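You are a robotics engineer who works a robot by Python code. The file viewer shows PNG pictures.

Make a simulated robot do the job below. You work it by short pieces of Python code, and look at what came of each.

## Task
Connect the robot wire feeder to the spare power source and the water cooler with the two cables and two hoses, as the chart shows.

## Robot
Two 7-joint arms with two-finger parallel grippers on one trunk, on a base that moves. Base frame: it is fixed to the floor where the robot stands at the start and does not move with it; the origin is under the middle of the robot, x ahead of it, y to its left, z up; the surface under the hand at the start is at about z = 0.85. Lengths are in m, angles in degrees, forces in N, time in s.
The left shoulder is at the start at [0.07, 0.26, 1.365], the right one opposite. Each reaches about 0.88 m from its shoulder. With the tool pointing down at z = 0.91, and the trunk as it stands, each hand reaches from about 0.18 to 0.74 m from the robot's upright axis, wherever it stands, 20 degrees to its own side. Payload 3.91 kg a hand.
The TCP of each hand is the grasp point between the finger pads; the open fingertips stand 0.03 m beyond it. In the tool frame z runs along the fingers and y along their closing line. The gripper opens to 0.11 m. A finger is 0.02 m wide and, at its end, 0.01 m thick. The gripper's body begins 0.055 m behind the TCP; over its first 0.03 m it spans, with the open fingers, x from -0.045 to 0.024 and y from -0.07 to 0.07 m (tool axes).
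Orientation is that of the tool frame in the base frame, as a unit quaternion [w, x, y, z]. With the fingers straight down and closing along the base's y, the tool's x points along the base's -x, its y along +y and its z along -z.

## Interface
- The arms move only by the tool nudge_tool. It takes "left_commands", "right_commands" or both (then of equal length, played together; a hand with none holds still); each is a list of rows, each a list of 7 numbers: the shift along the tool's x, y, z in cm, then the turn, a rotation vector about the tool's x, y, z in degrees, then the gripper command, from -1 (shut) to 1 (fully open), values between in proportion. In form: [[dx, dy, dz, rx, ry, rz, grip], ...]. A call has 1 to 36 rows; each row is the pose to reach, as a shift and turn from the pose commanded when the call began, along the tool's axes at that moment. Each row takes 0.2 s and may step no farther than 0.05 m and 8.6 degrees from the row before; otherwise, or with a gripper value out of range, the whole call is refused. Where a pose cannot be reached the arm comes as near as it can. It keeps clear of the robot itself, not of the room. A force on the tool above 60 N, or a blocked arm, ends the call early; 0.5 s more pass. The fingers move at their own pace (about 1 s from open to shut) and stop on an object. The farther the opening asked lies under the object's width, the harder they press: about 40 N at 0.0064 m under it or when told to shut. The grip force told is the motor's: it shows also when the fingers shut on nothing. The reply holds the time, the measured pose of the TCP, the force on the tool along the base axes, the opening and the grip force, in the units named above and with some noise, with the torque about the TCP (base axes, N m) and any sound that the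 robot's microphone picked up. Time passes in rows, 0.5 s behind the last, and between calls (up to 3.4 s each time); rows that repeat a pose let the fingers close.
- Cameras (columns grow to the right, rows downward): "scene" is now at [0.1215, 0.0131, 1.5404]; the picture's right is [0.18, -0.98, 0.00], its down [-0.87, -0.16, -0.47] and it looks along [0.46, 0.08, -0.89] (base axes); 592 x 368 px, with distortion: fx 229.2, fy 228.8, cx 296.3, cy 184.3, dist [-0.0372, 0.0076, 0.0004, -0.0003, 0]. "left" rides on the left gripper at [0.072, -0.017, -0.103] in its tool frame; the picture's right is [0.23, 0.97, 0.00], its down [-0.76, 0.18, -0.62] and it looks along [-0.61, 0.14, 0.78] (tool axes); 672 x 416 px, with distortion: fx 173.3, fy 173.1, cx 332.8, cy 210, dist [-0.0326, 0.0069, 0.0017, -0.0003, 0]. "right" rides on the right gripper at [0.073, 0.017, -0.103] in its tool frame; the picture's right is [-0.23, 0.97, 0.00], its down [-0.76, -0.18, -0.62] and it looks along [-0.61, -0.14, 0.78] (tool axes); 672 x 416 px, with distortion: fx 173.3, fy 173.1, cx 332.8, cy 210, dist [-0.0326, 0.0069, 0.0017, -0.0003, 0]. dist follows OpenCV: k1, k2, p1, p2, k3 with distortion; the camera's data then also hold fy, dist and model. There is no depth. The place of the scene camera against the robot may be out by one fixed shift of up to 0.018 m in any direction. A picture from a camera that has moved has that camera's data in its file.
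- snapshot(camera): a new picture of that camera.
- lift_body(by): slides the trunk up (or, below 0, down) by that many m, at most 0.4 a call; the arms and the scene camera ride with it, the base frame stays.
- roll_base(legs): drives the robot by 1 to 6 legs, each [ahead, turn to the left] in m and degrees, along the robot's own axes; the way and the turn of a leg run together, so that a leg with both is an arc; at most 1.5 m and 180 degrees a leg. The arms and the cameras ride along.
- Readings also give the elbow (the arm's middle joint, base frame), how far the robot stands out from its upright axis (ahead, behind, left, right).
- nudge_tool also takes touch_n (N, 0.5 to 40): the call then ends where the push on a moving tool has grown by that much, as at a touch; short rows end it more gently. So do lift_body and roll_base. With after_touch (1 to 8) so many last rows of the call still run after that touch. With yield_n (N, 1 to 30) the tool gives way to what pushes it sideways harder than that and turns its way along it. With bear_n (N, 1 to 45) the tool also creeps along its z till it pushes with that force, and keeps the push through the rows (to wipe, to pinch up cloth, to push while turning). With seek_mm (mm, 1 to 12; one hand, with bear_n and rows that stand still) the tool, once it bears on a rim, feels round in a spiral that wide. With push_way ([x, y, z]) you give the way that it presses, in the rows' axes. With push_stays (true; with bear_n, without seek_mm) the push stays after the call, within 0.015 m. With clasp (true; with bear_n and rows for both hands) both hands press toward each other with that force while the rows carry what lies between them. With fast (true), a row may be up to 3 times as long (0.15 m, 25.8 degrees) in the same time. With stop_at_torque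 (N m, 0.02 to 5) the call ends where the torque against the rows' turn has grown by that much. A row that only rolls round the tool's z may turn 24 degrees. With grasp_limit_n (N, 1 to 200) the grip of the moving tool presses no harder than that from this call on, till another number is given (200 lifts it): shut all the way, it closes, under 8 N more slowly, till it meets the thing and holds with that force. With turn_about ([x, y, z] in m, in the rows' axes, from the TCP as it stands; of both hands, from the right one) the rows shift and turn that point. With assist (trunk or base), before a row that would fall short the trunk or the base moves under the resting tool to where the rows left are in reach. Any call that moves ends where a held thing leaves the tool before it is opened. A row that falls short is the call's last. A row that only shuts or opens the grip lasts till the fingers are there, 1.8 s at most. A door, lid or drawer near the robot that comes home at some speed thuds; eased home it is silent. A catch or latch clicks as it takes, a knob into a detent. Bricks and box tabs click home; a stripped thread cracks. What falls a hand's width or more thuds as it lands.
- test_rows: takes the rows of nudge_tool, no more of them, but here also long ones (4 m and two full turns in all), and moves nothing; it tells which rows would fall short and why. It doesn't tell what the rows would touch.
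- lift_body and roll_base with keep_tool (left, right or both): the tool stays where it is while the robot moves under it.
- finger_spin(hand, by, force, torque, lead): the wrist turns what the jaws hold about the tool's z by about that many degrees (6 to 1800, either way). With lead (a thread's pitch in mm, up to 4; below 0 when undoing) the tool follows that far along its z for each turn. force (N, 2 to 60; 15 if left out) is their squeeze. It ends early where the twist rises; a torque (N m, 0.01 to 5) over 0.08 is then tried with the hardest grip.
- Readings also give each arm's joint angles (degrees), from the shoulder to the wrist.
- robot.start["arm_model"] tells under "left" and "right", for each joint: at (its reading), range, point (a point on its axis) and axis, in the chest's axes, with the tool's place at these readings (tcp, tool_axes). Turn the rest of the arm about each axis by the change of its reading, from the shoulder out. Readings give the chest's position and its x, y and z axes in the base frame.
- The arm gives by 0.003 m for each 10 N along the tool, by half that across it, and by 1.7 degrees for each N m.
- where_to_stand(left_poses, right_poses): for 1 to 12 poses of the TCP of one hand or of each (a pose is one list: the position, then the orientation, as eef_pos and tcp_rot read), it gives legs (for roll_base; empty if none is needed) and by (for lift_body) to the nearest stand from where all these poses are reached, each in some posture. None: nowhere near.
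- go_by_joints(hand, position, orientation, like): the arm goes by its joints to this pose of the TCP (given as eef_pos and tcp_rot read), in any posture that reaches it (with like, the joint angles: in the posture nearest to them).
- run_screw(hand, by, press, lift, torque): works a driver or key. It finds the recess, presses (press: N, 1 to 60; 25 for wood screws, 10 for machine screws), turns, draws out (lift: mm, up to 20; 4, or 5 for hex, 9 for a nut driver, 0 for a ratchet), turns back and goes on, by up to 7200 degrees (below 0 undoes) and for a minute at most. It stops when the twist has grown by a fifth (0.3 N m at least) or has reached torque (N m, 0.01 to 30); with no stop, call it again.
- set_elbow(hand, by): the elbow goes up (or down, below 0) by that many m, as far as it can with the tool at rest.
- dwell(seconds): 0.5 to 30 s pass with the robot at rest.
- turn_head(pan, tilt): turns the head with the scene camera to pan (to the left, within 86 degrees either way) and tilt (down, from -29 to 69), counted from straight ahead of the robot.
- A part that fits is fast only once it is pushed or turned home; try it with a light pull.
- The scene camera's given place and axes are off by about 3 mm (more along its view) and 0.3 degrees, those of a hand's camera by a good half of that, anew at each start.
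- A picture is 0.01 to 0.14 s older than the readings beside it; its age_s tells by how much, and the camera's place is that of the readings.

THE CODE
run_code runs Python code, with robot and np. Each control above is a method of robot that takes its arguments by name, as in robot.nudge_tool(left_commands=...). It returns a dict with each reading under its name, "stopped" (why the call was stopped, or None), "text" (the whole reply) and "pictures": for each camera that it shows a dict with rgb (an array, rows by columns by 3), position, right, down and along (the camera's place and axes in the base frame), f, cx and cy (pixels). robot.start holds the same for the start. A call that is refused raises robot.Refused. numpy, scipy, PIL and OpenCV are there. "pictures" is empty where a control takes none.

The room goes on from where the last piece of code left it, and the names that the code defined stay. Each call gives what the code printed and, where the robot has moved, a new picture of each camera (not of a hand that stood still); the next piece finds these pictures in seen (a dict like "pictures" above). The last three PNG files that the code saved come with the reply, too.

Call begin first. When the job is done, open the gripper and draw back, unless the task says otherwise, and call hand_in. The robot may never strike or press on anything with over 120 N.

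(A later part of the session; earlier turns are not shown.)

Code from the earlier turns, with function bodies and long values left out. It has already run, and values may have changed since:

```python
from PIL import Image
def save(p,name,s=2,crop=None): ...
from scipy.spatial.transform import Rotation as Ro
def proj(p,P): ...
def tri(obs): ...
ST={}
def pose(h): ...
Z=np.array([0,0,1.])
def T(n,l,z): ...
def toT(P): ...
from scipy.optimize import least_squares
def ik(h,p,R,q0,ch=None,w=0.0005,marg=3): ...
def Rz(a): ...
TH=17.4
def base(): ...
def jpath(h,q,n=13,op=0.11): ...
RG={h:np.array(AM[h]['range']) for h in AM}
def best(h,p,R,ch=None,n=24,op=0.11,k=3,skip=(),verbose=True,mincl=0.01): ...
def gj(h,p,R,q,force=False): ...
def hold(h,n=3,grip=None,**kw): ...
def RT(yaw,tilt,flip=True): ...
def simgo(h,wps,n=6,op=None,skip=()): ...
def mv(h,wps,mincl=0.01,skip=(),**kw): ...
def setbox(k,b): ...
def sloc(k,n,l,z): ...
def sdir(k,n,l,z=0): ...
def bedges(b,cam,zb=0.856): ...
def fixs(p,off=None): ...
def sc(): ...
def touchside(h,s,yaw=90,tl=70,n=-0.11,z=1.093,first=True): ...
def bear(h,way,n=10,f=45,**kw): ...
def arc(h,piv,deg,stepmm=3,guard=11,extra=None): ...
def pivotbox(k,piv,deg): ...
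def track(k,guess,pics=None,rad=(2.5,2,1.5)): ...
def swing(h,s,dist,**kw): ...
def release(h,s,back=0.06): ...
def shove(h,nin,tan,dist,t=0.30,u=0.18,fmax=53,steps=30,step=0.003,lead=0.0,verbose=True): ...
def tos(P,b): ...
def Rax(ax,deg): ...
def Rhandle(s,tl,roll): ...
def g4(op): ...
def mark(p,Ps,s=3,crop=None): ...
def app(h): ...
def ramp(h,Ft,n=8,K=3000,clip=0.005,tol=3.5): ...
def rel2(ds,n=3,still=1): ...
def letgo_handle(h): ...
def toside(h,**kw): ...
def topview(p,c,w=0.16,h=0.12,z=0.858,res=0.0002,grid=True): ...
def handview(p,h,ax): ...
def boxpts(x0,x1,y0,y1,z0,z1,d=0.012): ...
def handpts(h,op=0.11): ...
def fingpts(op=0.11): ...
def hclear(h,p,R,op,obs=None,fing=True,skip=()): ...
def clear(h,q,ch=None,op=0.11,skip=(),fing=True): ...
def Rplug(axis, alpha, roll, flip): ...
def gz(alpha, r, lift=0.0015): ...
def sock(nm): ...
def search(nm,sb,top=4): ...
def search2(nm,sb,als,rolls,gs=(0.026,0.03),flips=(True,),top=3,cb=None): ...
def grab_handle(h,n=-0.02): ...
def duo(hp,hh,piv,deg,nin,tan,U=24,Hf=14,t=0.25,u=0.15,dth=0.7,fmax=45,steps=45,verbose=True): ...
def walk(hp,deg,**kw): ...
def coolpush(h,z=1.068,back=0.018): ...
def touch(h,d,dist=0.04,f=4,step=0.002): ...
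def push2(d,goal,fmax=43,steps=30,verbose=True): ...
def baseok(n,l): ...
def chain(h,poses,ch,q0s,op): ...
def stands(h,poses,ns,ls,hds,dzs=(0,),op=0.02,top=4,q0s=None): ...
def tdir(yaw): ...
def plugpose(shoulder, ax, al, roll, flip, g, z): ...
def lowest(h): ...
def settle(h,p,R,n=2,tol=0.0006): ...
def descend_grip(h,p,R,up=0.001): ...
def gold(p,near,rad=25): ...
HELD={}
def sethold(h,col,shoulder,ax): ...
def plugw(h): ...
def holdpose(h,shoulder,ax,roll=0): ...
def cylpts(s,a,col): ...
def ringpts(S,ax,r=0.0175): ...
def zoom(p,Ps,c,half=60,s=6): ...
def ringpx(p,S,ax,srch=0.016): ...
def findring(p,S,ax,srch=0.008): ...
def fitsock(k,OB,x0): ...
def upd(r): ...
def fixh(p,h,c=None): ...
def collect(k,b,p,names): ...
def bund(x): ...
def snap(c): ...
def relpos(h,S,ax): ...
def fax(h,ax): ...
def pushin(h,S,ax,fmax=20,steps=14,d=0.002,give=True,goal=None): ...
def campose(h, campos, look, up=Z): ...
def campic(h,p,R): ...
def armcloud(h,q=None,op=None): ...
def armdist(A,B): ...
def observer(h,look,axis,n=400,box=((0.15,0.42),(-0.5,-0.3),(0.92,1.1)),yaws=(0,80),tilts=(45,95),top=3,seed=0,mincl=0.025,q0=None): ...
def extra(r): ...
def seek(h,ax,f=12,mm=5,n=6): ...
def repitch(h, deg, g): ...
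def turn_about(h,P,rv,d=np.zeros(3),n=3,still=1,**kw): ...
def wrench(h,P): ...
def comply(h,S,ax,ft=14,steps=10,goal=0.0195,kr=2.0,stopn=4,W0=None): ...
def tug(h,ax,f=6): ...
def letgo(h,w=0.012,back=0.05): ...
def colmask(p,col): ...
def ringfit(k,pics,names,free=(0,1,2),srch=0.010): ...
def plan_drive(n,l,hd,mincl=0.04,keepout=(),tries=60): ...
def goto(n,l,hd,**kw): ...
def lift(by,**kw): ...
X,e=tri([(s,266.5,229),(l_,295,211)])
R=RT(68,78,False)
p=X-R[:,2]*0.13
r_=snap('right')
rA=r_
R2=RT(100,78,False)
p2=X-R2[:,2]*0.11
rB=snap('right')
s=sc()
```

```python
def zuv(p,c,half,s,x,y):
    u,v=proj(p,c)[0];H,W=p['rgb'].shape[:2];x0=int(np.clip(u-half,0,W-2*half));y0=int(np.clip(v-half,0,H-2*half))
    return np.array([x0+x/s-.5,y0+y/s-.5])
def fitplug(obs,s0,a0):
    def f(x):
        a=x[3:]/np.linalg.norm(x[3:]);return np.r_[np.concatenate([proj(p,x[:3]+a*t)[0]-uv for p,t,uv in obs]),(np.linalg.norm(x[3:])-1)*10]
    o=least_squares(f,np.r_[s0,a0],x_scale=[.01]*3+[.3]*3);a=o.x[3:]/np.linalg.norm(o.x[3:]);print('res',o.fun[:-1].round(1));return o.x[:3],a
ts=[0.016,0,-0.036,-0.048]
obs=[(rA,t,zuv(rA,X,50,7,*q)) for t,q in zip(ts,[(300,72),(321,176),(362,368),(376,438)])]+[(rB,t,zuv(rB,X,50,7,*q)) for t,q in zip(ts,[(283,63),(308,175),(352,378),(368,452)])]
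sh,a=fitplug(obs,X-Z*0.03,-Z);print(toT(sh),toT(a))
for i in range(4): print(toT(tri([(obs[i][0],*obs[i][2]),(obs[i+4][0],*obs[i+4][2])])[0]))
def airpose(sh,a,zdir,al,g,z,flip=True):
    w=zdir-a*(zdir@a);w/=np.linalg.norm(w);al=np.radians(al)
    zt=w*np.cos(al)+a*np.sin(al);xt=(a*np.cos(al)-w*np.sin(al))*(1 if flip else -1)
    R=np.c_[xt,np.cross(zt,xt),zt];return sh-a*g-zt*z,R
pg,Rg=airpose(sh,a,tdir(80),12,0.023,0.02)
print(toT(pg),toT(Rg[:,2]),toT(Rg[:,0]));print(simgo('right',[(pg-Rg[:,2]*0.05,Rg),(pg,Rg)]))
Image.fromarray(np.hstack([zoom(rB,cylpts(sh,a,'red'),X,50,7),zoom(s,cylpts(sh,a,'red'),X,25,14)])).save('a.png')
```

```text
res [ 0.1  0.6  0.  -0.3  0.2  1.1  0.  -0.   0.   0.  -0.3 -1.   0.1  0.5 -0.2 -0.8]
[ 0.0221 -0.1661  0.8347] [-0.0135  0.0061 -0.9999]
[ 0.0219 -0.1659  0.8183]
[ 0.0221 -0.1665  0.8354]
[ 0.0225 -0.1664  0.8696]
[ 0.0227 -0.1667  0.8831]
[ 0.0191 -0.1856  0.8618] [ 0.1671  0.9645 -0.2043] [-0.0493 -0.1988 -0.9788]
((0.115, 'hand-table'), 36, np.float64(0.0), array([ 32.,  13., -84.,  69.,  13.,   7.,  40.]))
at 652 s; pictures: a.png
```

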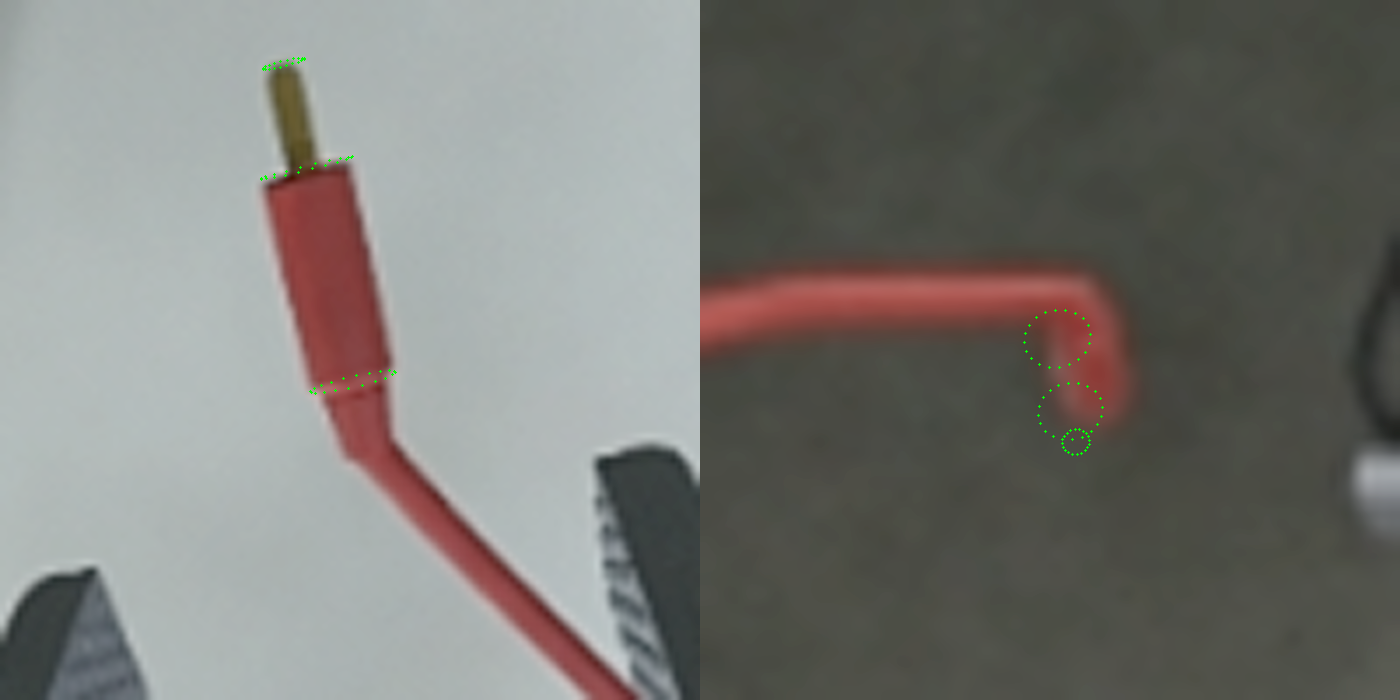

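```python
pg,Rg=airpose(sh,a,tdir(80),12,0.022,0.019)
r=mv('right',[(pg-Rg[:,2]*0.05,Rg),(pg,Rg)],step=0.012,grip=g4(0.04))
settle('right',pg,Rg)
rC=snap('right');s=sc()
Image.fromarray(np.hstack([zoom(rC,cylpts(sh,a,'red'),sh-a*0.015,70,5),zoom(s,cylpts(sh,a,'red'),X,25,14)])).save('a.png')
```

```text
sim ((0.115, 'hand-table'), 36, np.float64(0.0), array([ 31.,  13., -84.,  69.,  13.,   7.,  40.]))
right [ 0.0191 -0.1826  0.8618] F [ 0.7634 -0.2392 -0.9   ] J [31.9, 13.2, -83.7, 69.1, 12.4, 6.5, 40.5]
at 655 s; pictures: scene, right, a.png
```

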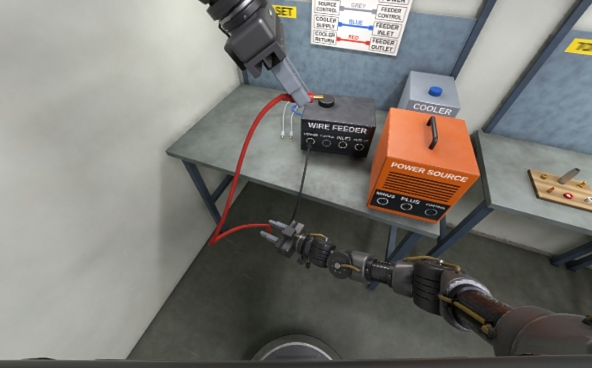

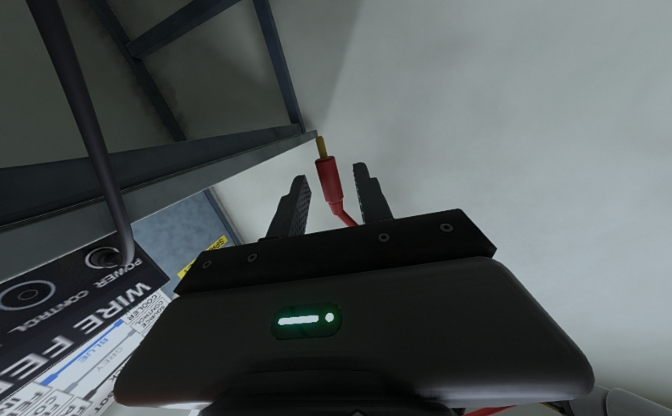

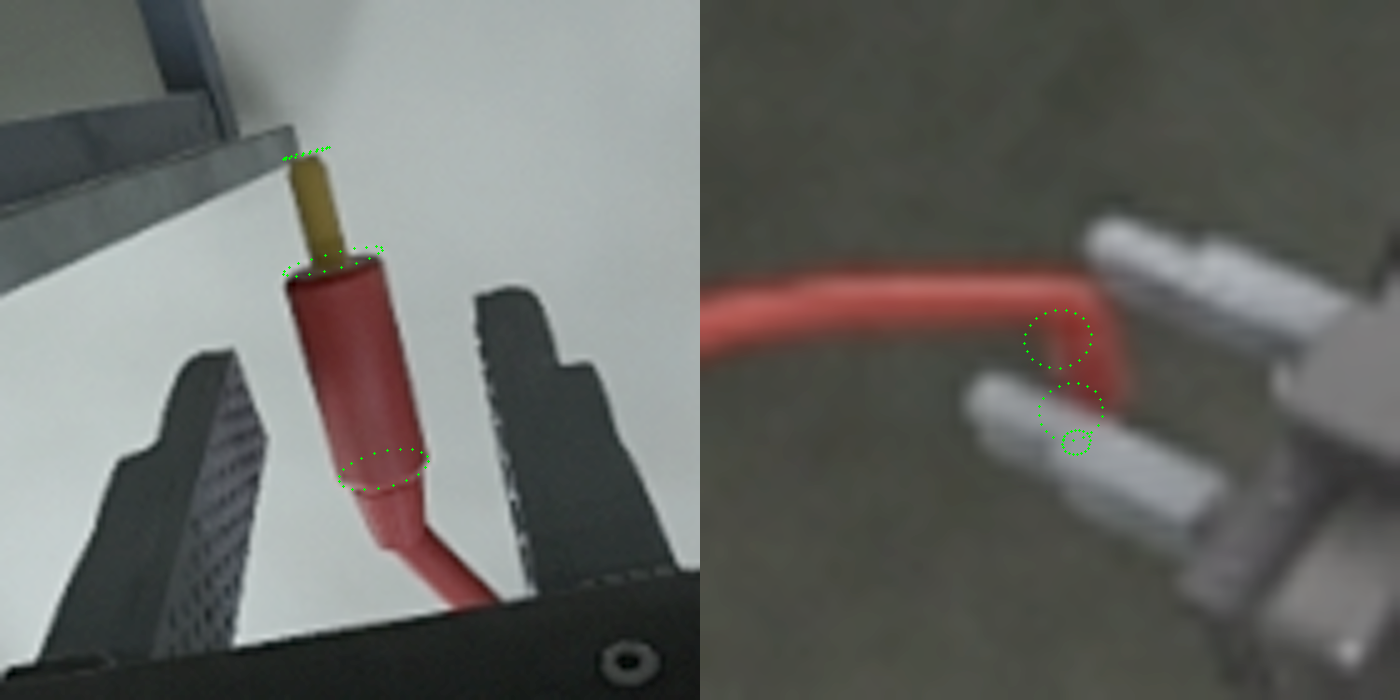

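```python
hold('right',7,grip=-1);print(ST['right_opening'],ST['right_gripper_force'])
sethold('right','red',sh,a)
rC=snap('right');s=sc();sh2,a2=plugw('right')
Image.fromarray(np.hstack([zoom(rC,cylpts(sh2,a2,'red'),sh2-a2*0.01,50,7),zoom(s,cylpts(sh2,a2,'red'),X,25,14)])).save('a.png')
```

```text
0.0144 40.6
held [0.0217 0.     0.0234] [0.9791 0.     0.2033] alpha 11.7
at 657 s; pictures: scene, right, a.png
```

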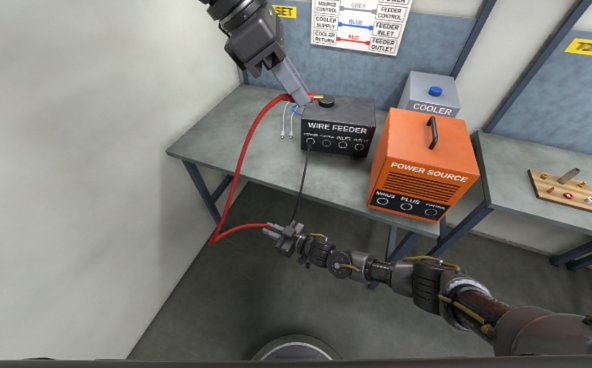

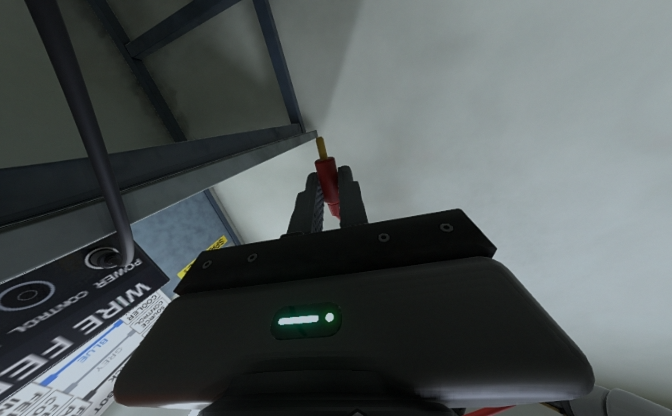

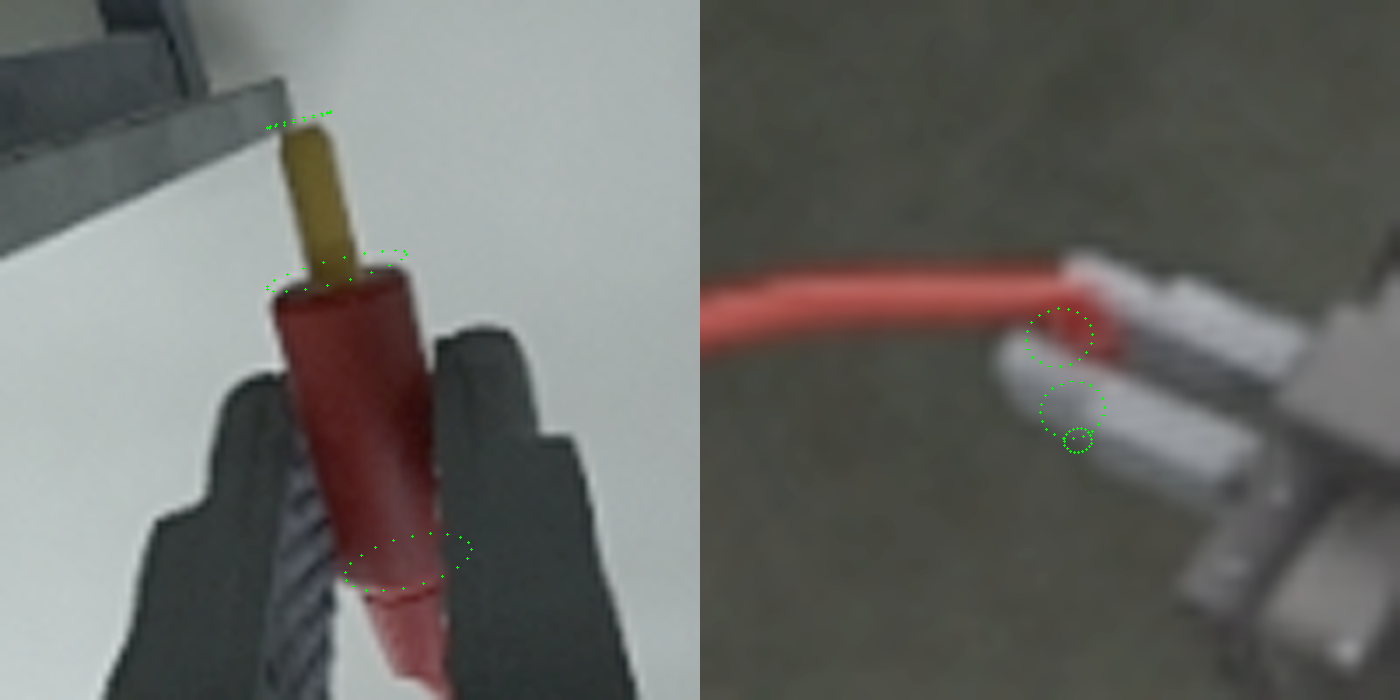

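```python
def rb(x,y,z):
    b,a_=base();return b+Rz(a_)@np.array([x,y,0])+Z*z
hd=base()[1]-TH
R1=Rplug(tdir(hd+2),12,-60,True)
w1=[(T(0.05,-0.38,1.12),Rg@Ro.from_rotvec(Ro.from_matrix(Rg.T@R1).as_rotvec()*0.6).as_matrix())]
print(np.degrees(Ro.from_matrix(Rg.T@R1).as_rotvec()))
print(simgo('right',w1+[(rb(0.58,-0.26,1.42),R1)]))
print(simgo('left',[(rb(0.52,0.22,1.44),RT(hd-80,45))]))
```

```text
[ -28.6623   -2.0472 -102.6665]
((0.078, 'hand-source'), 23, np.float64(0.0), array([114.,  56., -89.,  90., -51.,  47., -19.]))
((0.248, 'arm-lwall'), 29, np.float64(0.0), array([ 132.,   50., -101.,   99.,  -55.,   46.,  -94.]))
at 657 s; pictures: none, as the robot has not moved
```

```python
r=mv('right',w1,step=0.025)
r=mv('left',[(rb(0.52,0.22,1.44),RT(hd-80,45))],step=0.025)
r=mv('right',[(rb(0.58,-0.26,1.42),R1)],step=0.025)
upd(robot.turn_head(pan=0,tilt=40))
s=sc();save(s,'a.png',2);print(ST['left_opening'],ST['right_opening'])
```

```text
sim ((0.095, 'hand-source'), 23, np.float64(0.0), array([ 64.,  56., -90., 121., -10.,   3.,   7.]))
right [ 0.0473 -0.3802  1.1181] F [-0.0299 -0.0954 -0.3   ] J [66.2, 56.4, -92.6, 121.8, -9.0, 2.6, 7.9]
sim ((0.248, 'arm-lwall'), 29, np.float64(0.0), array([ 132.,   50., -101.,   99.,  -55.,   46.,  -94.]))
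left [-0.0272 -0.0487  1.4403] F [ 0.1253  0.0655 -1.3   ] J [131.2, 50.1, -100.3, 99.4, -55.8, 45.8, -94.3]
sim ((0.079, 'hand-source'), 22, np.float64(0.0), array([115.,  56., -91.,  90., -49.,  47., -18.]))
right [ 0.206  -0.4724  1.4225] F [-0.5598  1.2234 -0.6   ] J [112.9, 55.1, -88.0, 88.4, -51.3, 46.7, -20.8]
0.0143 0.0144
at 668 s; pictures: scene, right, left, a.png
```

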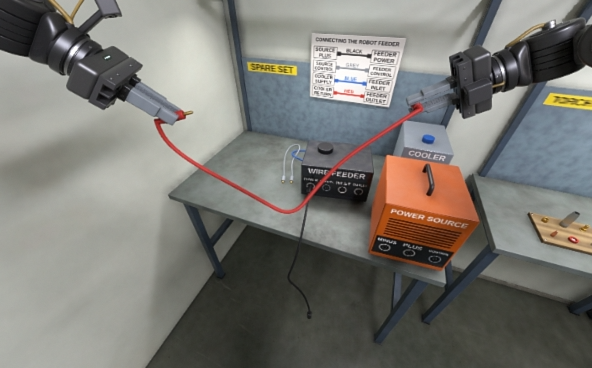

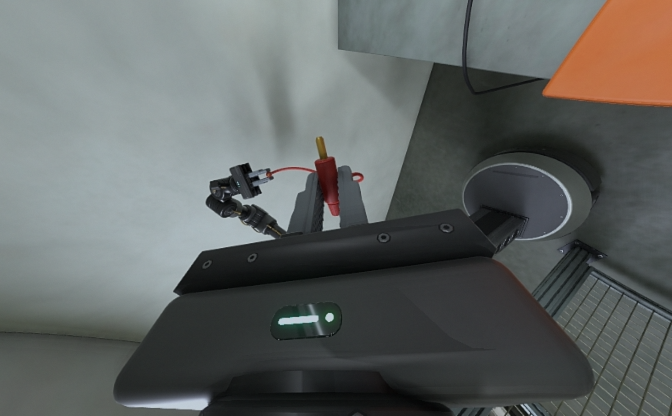

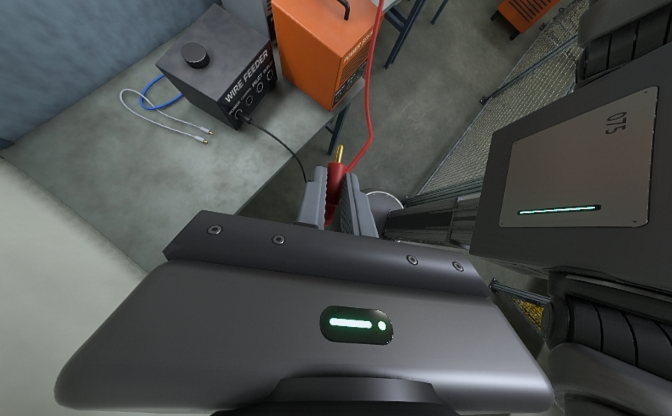

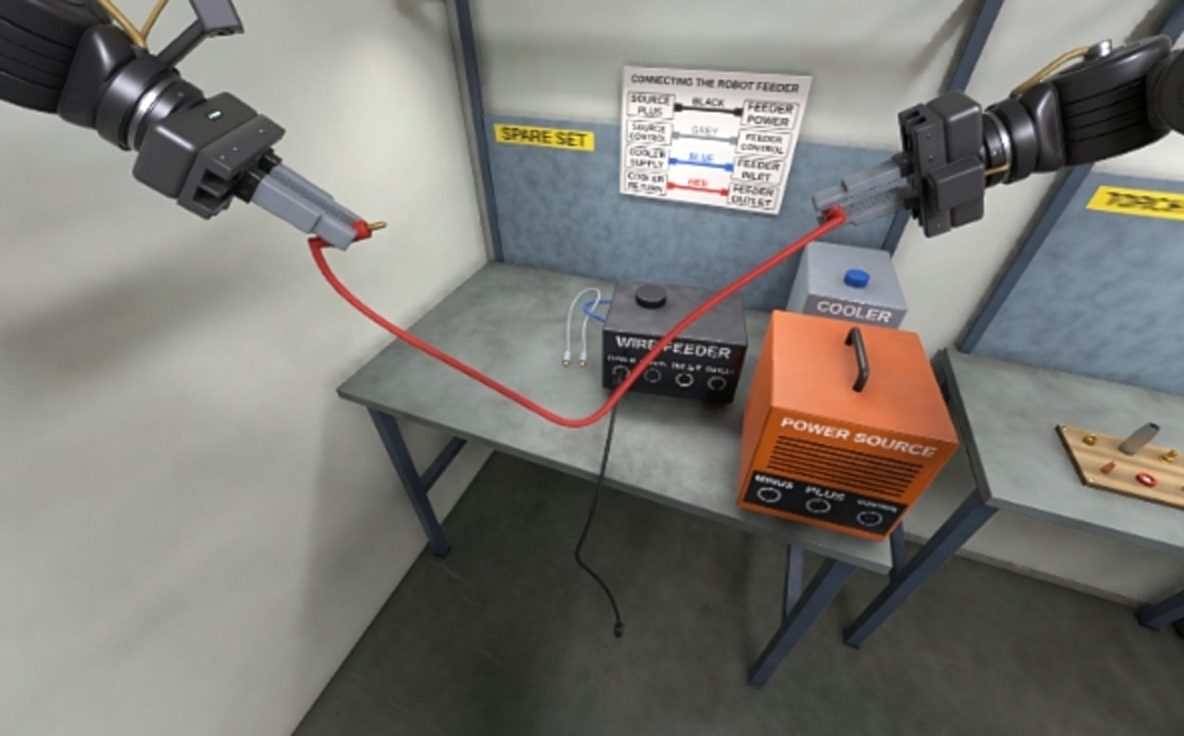

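```python
r=goto(-0.06,-0.5,0)
upd(robot.turn_head(pan=0,tilt=42))
s=sc();save(s,'a.png',2);print(ST['left_opening'],ST['right_opening'],toT(pose('left')[0]),toT(pose('right')[0]))
```

```text
route [[0.0, -30.24], [0.38, 0.0], [0.0, 9.14]] clear 0.145
base [-0.0571 -0.5003  0.    ] 0.1 None
0.0143 0.0144 [ 0.4567 -0.273   1.44  ] [ 0.5219 -0.754   1.4225]
at 674 s; pictures: scene, right, left, a.png
```

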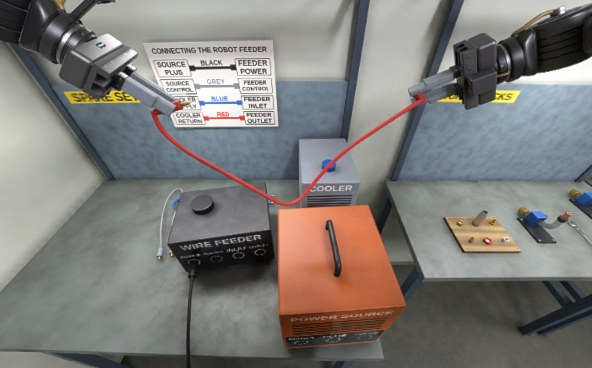

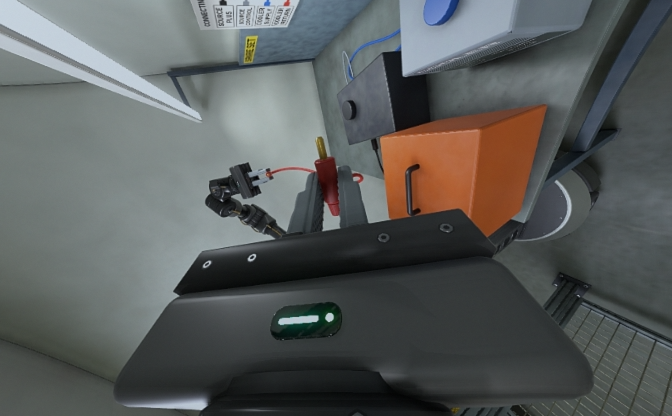

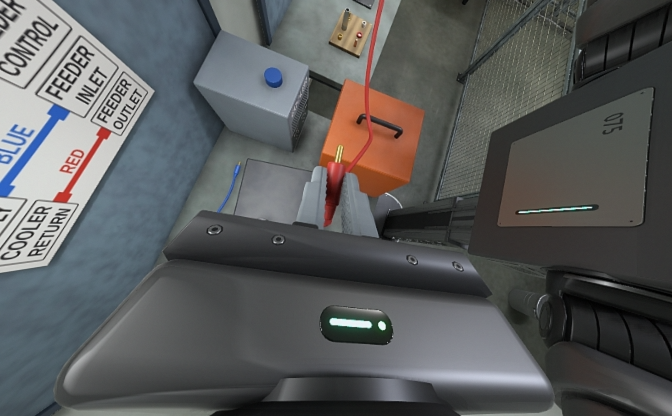

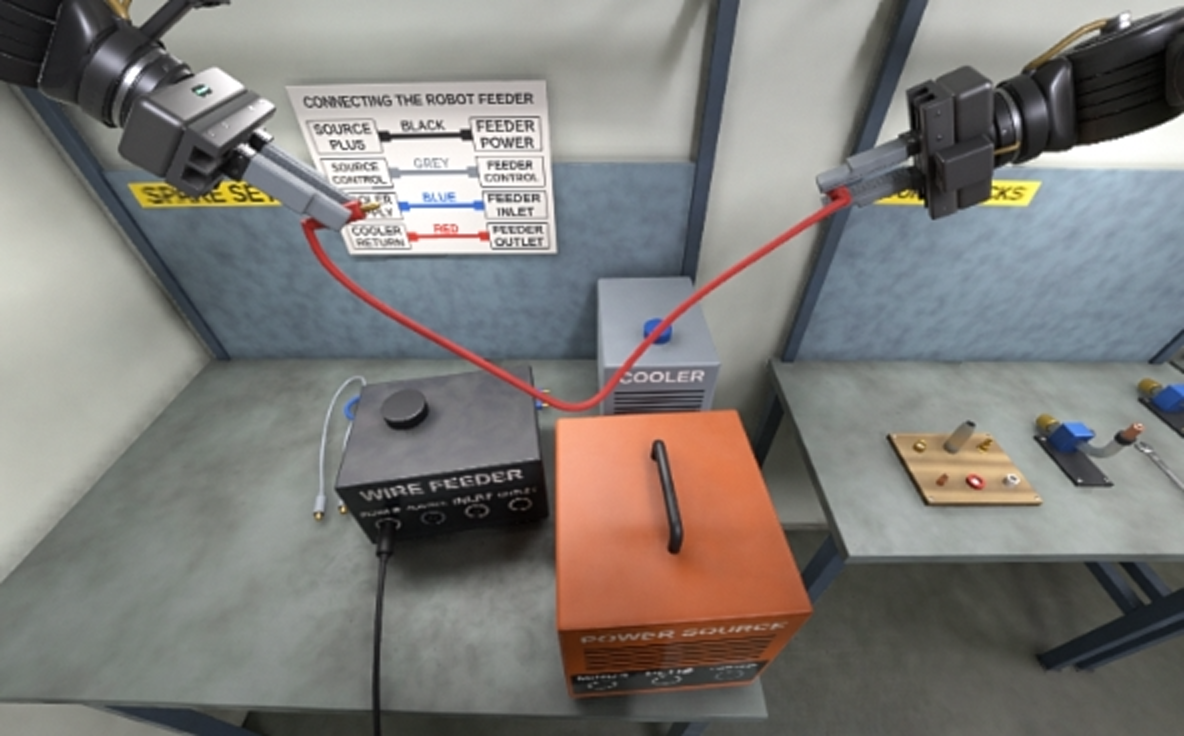

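```python
S,ax=sock('RETURN')
Rr=holdpose('right',S,ax,-76)[1]
wl=[(T(0.66,-0.29,1.37),RT(-100,45))];wr=[(T(0.68,-0.75,1.36),Rr)]
print(simgo('left',wl),simgo('right',wr))
r=mv('left',wl,step=0.025);r=mv('right',wr,step=0.025)
s=sc();l_=snap('left');save(s,'a.png',2)
```

```text
((-0.021, 'wrist-lamp'), 4, np.float64(0.003), array([ 105.,    9., -136.,   11.,   -0.,  104.,  -94.])) ((0.159, 'hand-lamp'), 15, np.float64(0.0), array([ 99.,  33., -95.,  41., -33.,  71., -27.]))
NOT MOVED ((-0.021, 'wrist-lamp'), 4, np.float64(0.003), array([ 105.,    9., -136.,   11.,   -0.,  104.,  -94.])) every row is in reach
sim ((0.159, 'hand-lamp'), 15, np.float64(0.0), array([ 99.,  33., -95.,  41., -33.,  71., -27.]))
right [ 0.6824 -0.7515  1.361 ] F [-0.0528  1.1693 -1.    ] J [98.8, 32.2, -95.6, 38.1, -34.4, 72.3, -29.3]
at 677 s; pictures: scene, right, a.png
```

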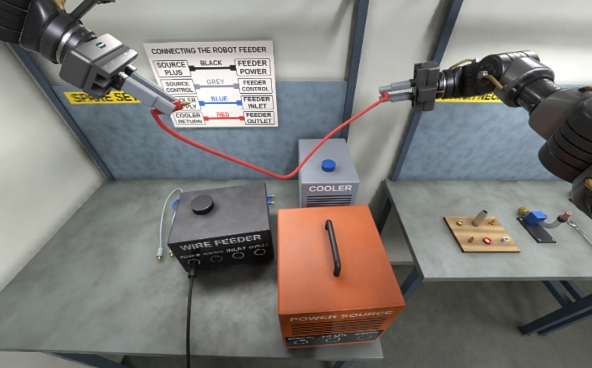

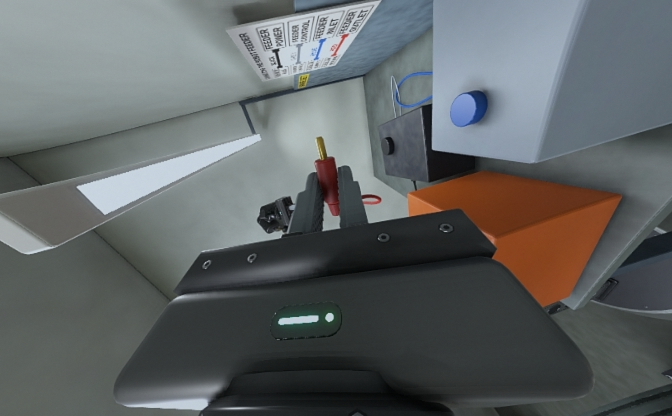

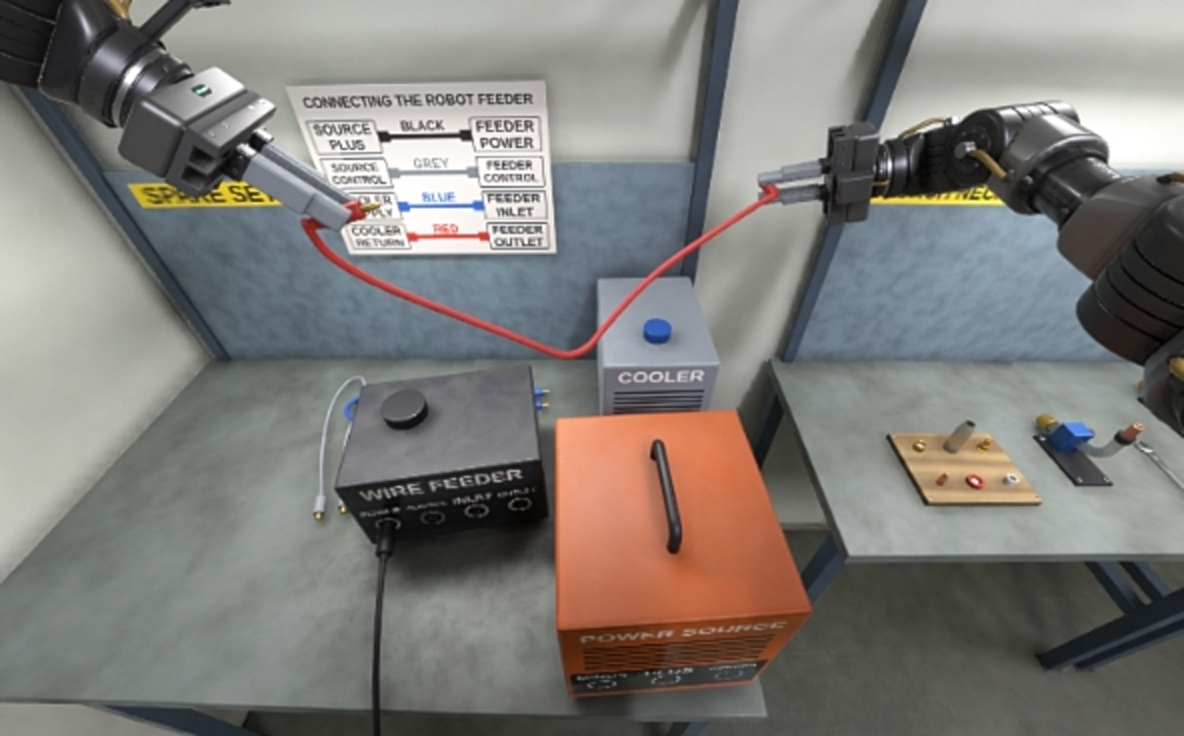

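```python
lift(-0.10)
for tgt,yaw,tilt in[((0.64,-0.30,1.28),-80,55),((0.63,-0.30,1.28),-90,55),((0.66,-0.30,1.28),-70,55)]:
    print(simgo('left',[(T(*tgt),RT(yaw,tilt))]))
r=mv('left',[(T(0.64,-0.30,1.28),RT(-80,55))],step=0.02,mincl=0.03)
s=sc();l_=snap('left');save(s,'a.png',2)
```

```text
chest [0.093, -0.4921, 1.2707] None
((0.125, 'wrist-lamp'), 25, np.float64(0.0), array([ 113.,   30., -109.,   57.,  -41.,   58., -109.]))
((0.114, 'wrist-lamp'), 14, np.float64(0.0), array([ 114.,   26., -116.,   50.,  -38.,   73., -116.]))
((0.134, 'wrist-lamp'), 31, np.float64(0.0), array([ 112.,   32., -105.,   60.,  -40.,   47., -102.]))
sim ((0.125, 'wrist-lamp'), 25, np.float64(0.0), array([ 113.,   30., -109.,   57.,  -41.,   58., -109.]))
left [ 0.6409 -0.3011  1.2764] F [-0.0013 -1.6763 -0.1   ] J [113.1, 30.1, -107.8, 57.1, -42.3, 57.5, -110.6]
at 681 s; pictures: scene, right, left, a.png
```

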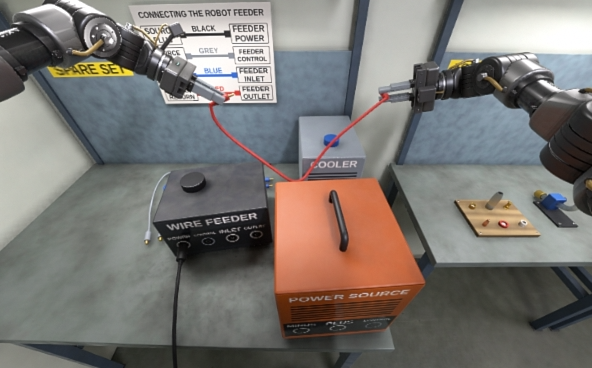

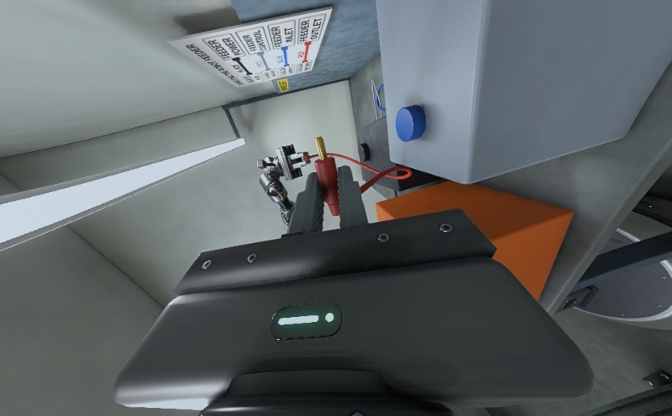

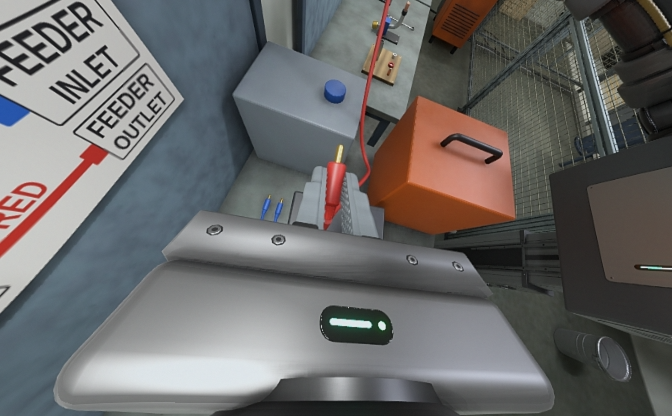

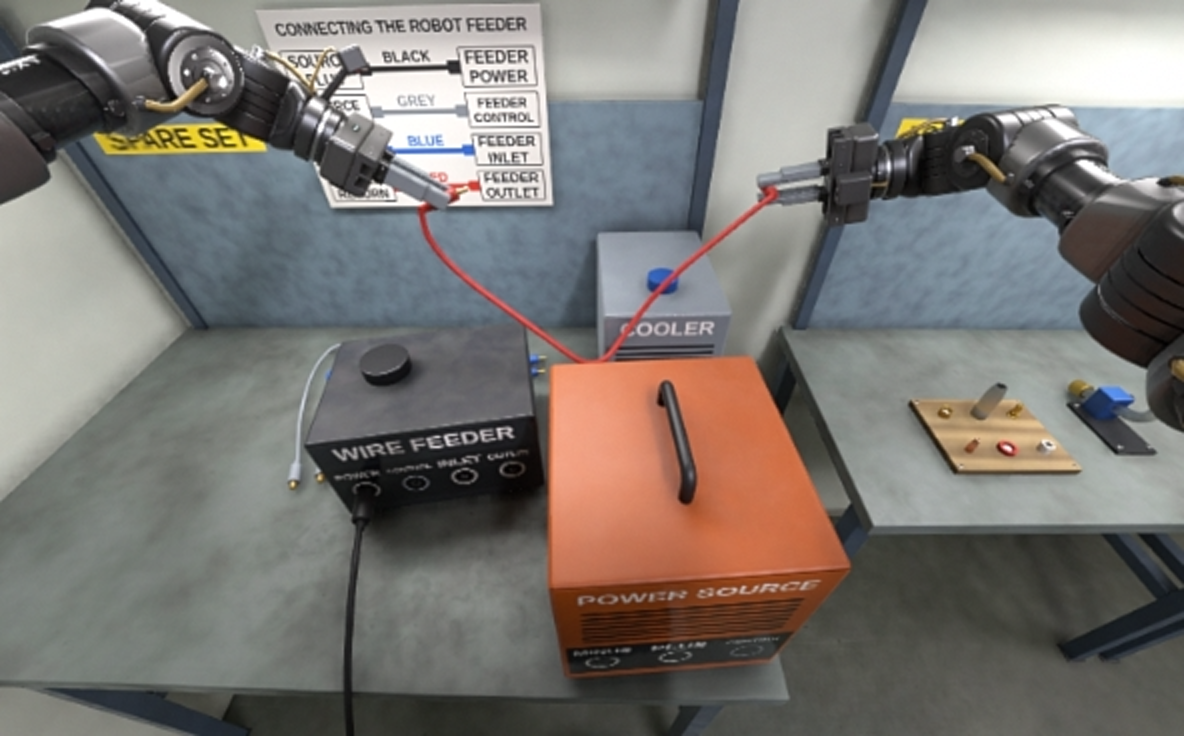

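```python
r=mv('right',[(T(0.59,-0.775,1.17),Rr)],step=0.02,mincl=0.02)
r=mv('left',[(T(0.56,-0.37,1.18),RT(-80,55))],step=0.02,mincl=0.03)
r=mv('right',[(T(0.56,-0.785,0.95),Rr)],step=0.02,mincl=0.02)
s=sc();l_=snap('left');r_=snap('right')
S2,_=sock('SUPPLY');PP=np.vstack([ringpts(S,ax),ringpts(S2,ax)])
Image.fromarray(np.hstack([zoom(r_,PP,S,70,5),zoom(l_,PP,S,50,7)])).save('a.png')
```

```text
sim ((0.07, 'fing-cooler'), 19, np.float64(0.0), array([ 85.,  53., -84.,  75., -30.,  54., -29.]))
right [ 0.5888 -0.7752  1.1711] F [ 0.2449  0.4472 -0.5   ] J [83.7, 53.2, -81.7, 74.7, -31.8, 53.1, -30.5]
sim ((0.087, 'fing-source'), 30, np.float64(0.0), array([ 102.,   40.,  -98.,   90.,  -35.,   30., -100.]))
left [ 0.5624 -0.3679  1.1805] F [ 0.6139 -0.7164 -0.6   ] J [101.3, 40.0, -96.7, 90.3, -36.2, 30.0, -101.1]
sim ((0.053, 'fing-cooler'), 25, np.float64(0.0), array([ 63.,  48., -87.,  62., -19.,  59., -45.]))
right [ 0.5586 -0.7838  0.9478] F [ 0.6508  0.7392 -0.6   ] J [62.1, 48.1, -86.2, 62.8, -19.7, 58.0, -45.3]
at 688 s; pictures: scene, right, left, a.png
```

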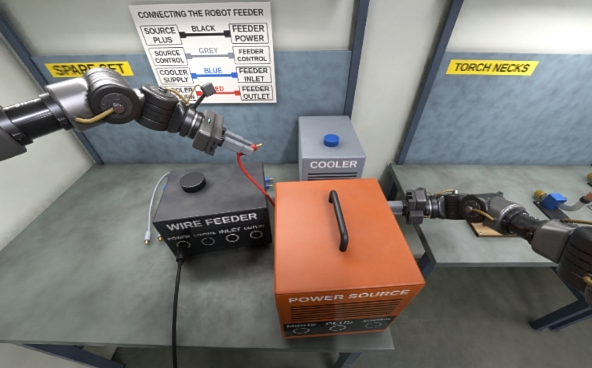

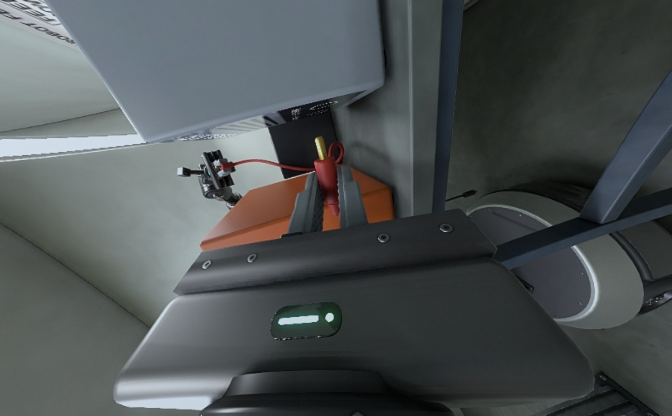

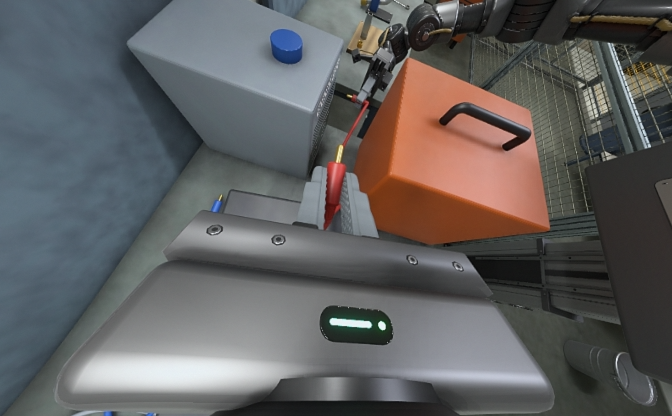

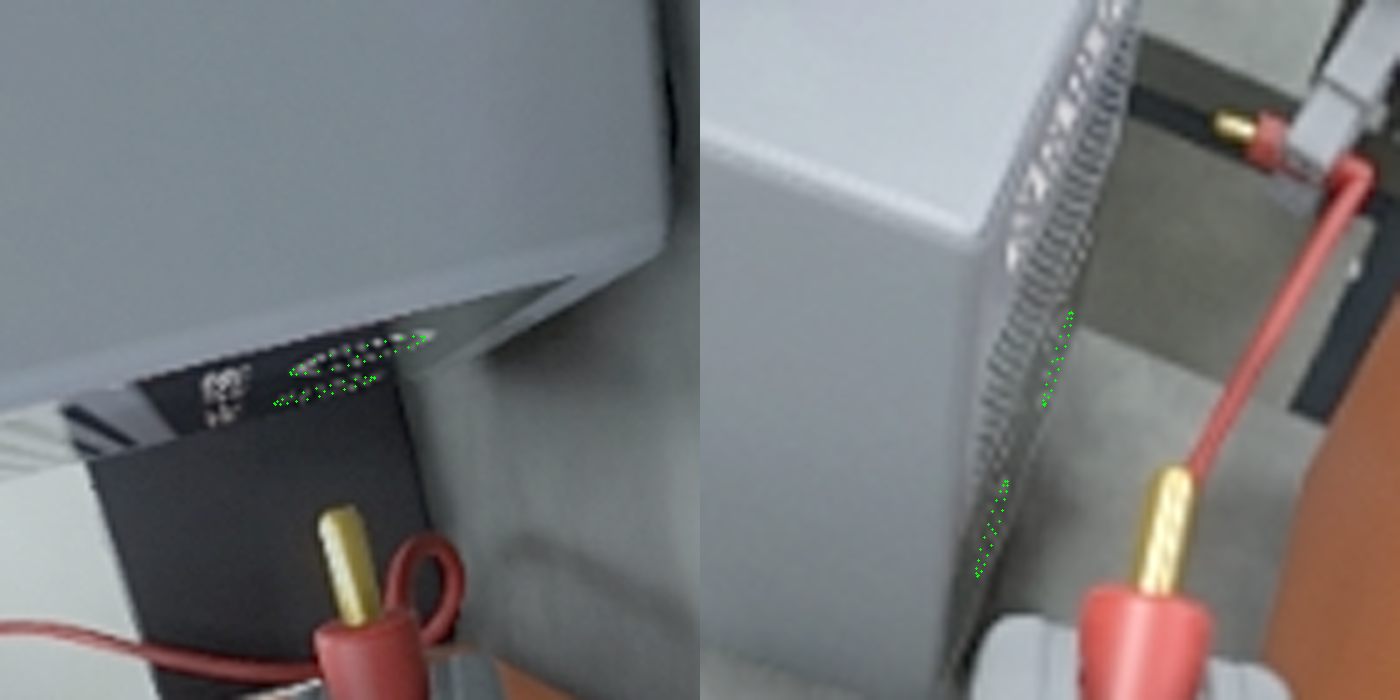

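```python
r=mv('right',[(T(0.55,-0.765,0.93),Rz(-30)@Rr)],step=0.015,mincl=0.015)
r1=snap('right')
r=mv('right',[(T(0.555,-0.745,0.96),Rz(-20)@Rplug(ax,12,-60,True))],step=0.015,mincl=0.012)
r2=snap('right');l_=snap('left')
ringfit('cooler',[r1,r2],['RETURN','SUPPLY'])
S,ax=sock('RETURN');S2,_=sock('SUPPLY');PP=np.vstack([ringpts(S,ax),ringpts(S2,ax)]);sh2,a2=plugw('right')
Image.fromarray(np.hstack([zoom(r1,PP,S,40,8),zoom(r2,PP,S,40,8),zoom(l_,cylpts(sh2,a2,'red'),sh2,20,16)])).save('a.png')
```

```text
sim ((0.055, 'fing-source'), 32, np.float64(0.0), array([ 43.,  55., -72.,  90.,   1.,  15., -34.]))
right [ 0.552  -0.7683  0.9306] F [-0.1609  0.1552 -0.1   ] J [41.5, 55.3, -69.6, 90.0, -1.2, 15.3, -34.0]
sim ((0.043, 'fing-source'), 51, np.float64(0.0), array([ 58.,  55., -75.,  93., -25.,  10., -35.]))
right [ 0.555  -0.7444  0.9608] F [0.4059 0.292  0.2   ] J [57.9, 54.7, -74.8, 93.0, -25.1, 10.0, -35.1]
cooler [ 0.7606 -0.61    1.651 ] from start [ 0.003  -0.0059  2.3452] ['RETURN', 'RETURN'] [-0.8  0.3  0.2 -0.1]
at 691 s; pictures: scene, right, a.png
```

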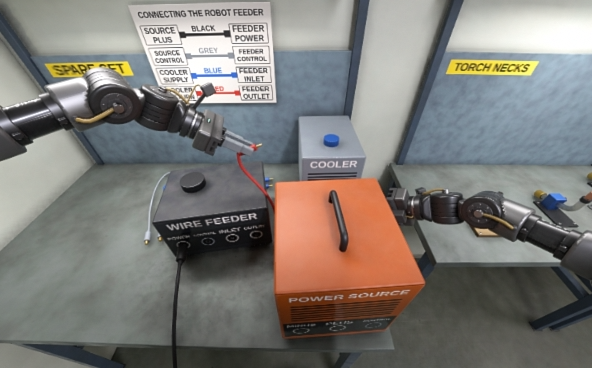

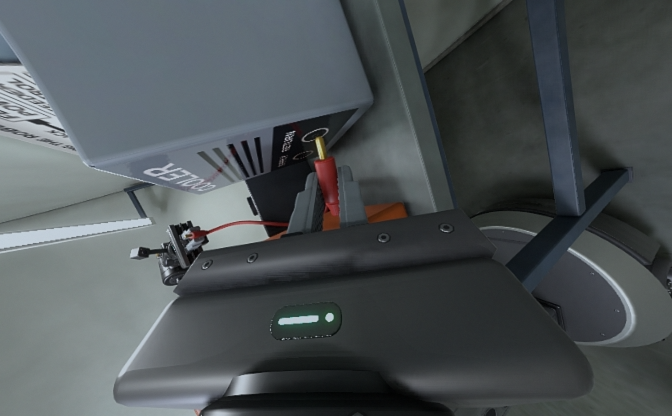

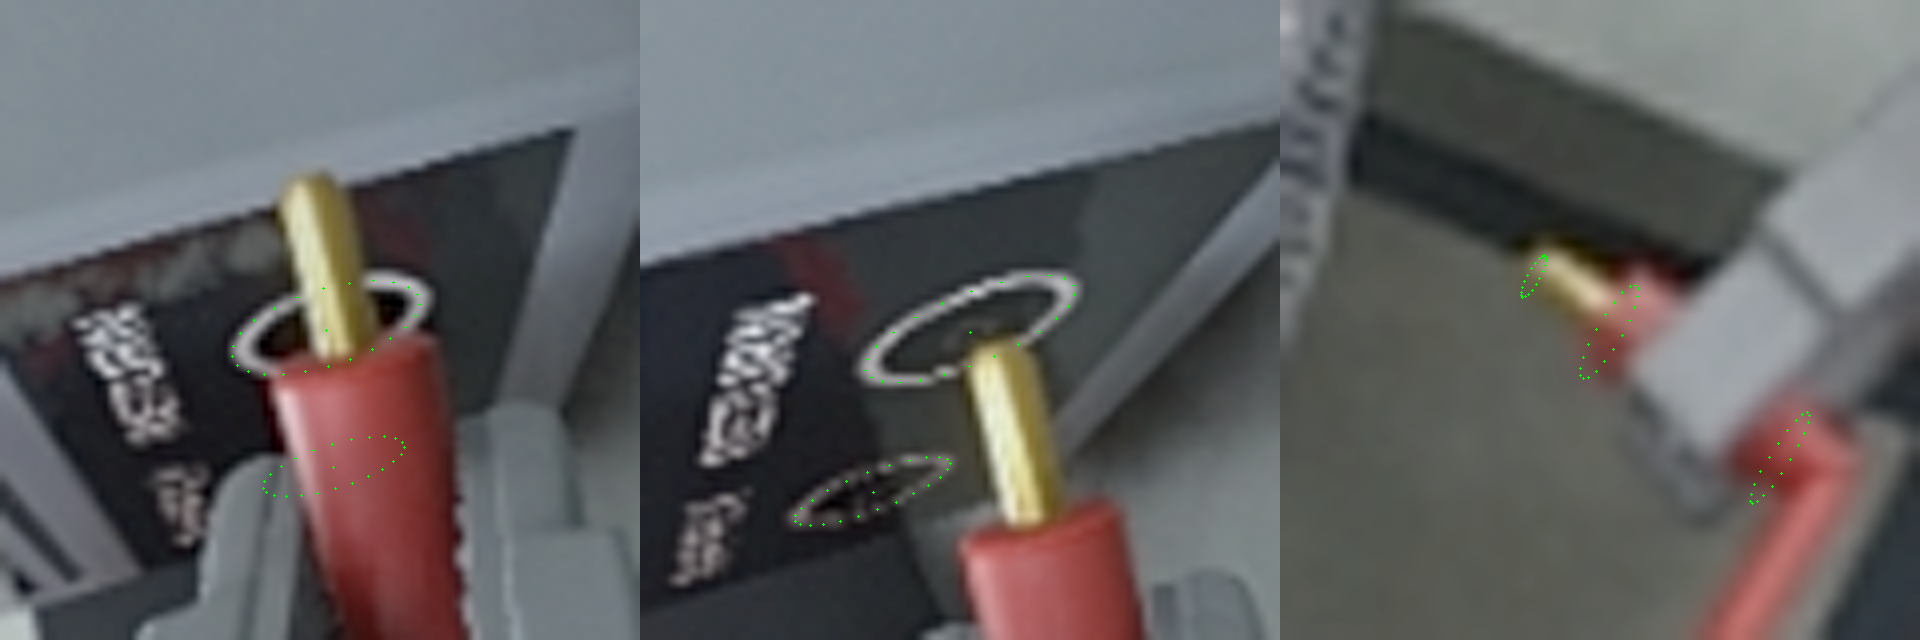

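```python
def refit(h,obs):
    p,R=pose(h);H=HELD[h];al0=np.arctan2(H['a'][2],H['a'][0])
    def f(x):
        s=p+R@np.array([x[0],x[3],x[1]]);a=R@np.array([np.cos(x[2]),0,np.sin(x[2])])
        return np.r_[np.concatenate([proj(pc,s+a*t)[0]-uv for pc,t,uv in obs]),(x[2]-al0)/0.1,x[3]/0.0007]
    o=least_squares(f,[H['s'][0],H['s'][2],al0,0],x_scale=[.01,.01,.3,.01]);x=o.x
    print('refit s',x[[0,3,1]].round(4),'was',H['s'].round(4),'ang',round(np.degrees(x[2]),1),'was',round(np.degrees(al0),1),o.fun.round(1))
    H['s']=np.array([x[0],0,x[1]]);H['a']=np.array([np.cos(x[2]),0,np.sin(x[2])])
refit('right',[(r2,0.0165,zuv(r2,S,40,8,357,345)),(r2,0,zuv(r2,S,40,8,400,528)),(l_,0.0165,zuv(l_,sh2,20,16,257,260)),(l_,0,zuv(l_,sh2,20,16,335,315)),(l_,-0.047,zuv(l_,sh2,20,16,565,452))])
pp,Rr=holdpose('right',S-ax*0.021,ax,-76)
u=np.cross(Z,ax)
print(simgo('right',[(pp-u*0.08-ax*0.003,Rr),(pp,Rr)]),simgo('right',[(pp,Rr),(pp+ax*0.021,Rr)],skip=('cooler',)),hclear('right',pp+ax*0.021,Rr,0.0144))
```

```text
refit s [0.0225 0.0004 0.0202] was [0.0217 0.     0.0234] ang 15.6 was 11.7 [-0.5 -0.1 -0.4 -0.1  0.1  0.2  0.3  0.   0.6  0.7  0.7  0.6]
((0.01, 'hand-source'), 30, np.float64(0.0), array([ 56.,  38., -78.,  65., -20.,  42., -46.])) ((0.01, 'hand-source'), 36, np.float64(0.0), array([ 58.,  34., -79.,  58., -21.,  45., -47.])) [(0.009, 'fing-cooler'), (0.019, 'hand-cooler'), (0.025, 'hand-source')]
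at 691 s; pictures: none, as the robot has not moved
```

```python
HELD['right']['a']=np.array([np.cos(np.radians(13)),0,np.sin(np.radians(13))]);HELD['right']['s']=np.array([0.022,0,0.0208])
pp,Rr=holdpose('right',S-ax*0.020,ax,-78)
print(hclear('right',pp,Rr,0.0144))
r=mv('right',[(pp-u*0.08,Rr)],step=0.015,mincl=0.008)
r=mv('right',[(pp,Rr)],step=0.008,mincl=0.006,touch_n=6)
print(settle('right',pp,Rr),relpos('right',S,ax))
r3=snap('right');l_=snap('left');sh2,a2=plugw('right')
PP=np.vstack([ringpts(S,ax),cylpts(sh2,a2,'red')])
Image.fromarray(np.hstack([zoom(r3,PP,S,40,8),zoom(l_,PP,S,20,16)])).save('a.png')
```

```text
[(0.016, 'hand-source'), (0.026, 'hand-table'), (0.03, 'fing-cooler')]
sim ((0.031, 'fing-cooler'), 24, np.float64(0.0), array([ 59.,  39., -83.,  52., -22.,  60., -49.]))
right [ 0.5838 -0.7506  0.919 ] F [ 0.2265 -0.2806 -0.1   ] J [59.0, 39.3, -81.8, 51.6, -23.2, 60.0, -50.3]
sim ((0.016, 'hand-source'), 26, np.float64(0.0), array([ 57.,  36., -78.,  60., -22.,  48., -48.]))
right [ 0.5836 -0.6698  0.9213] F [-0.3347 -0.7335  0.9   ] J [56.8, 35.9, -77.8, 60.2, -22.2, 47.7, -47.9]
[ 0.0013  0.0005 -0.0004] [-0.0027  0.     -0.0003]
at 698 s; pictures: scene, right, a.png
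```

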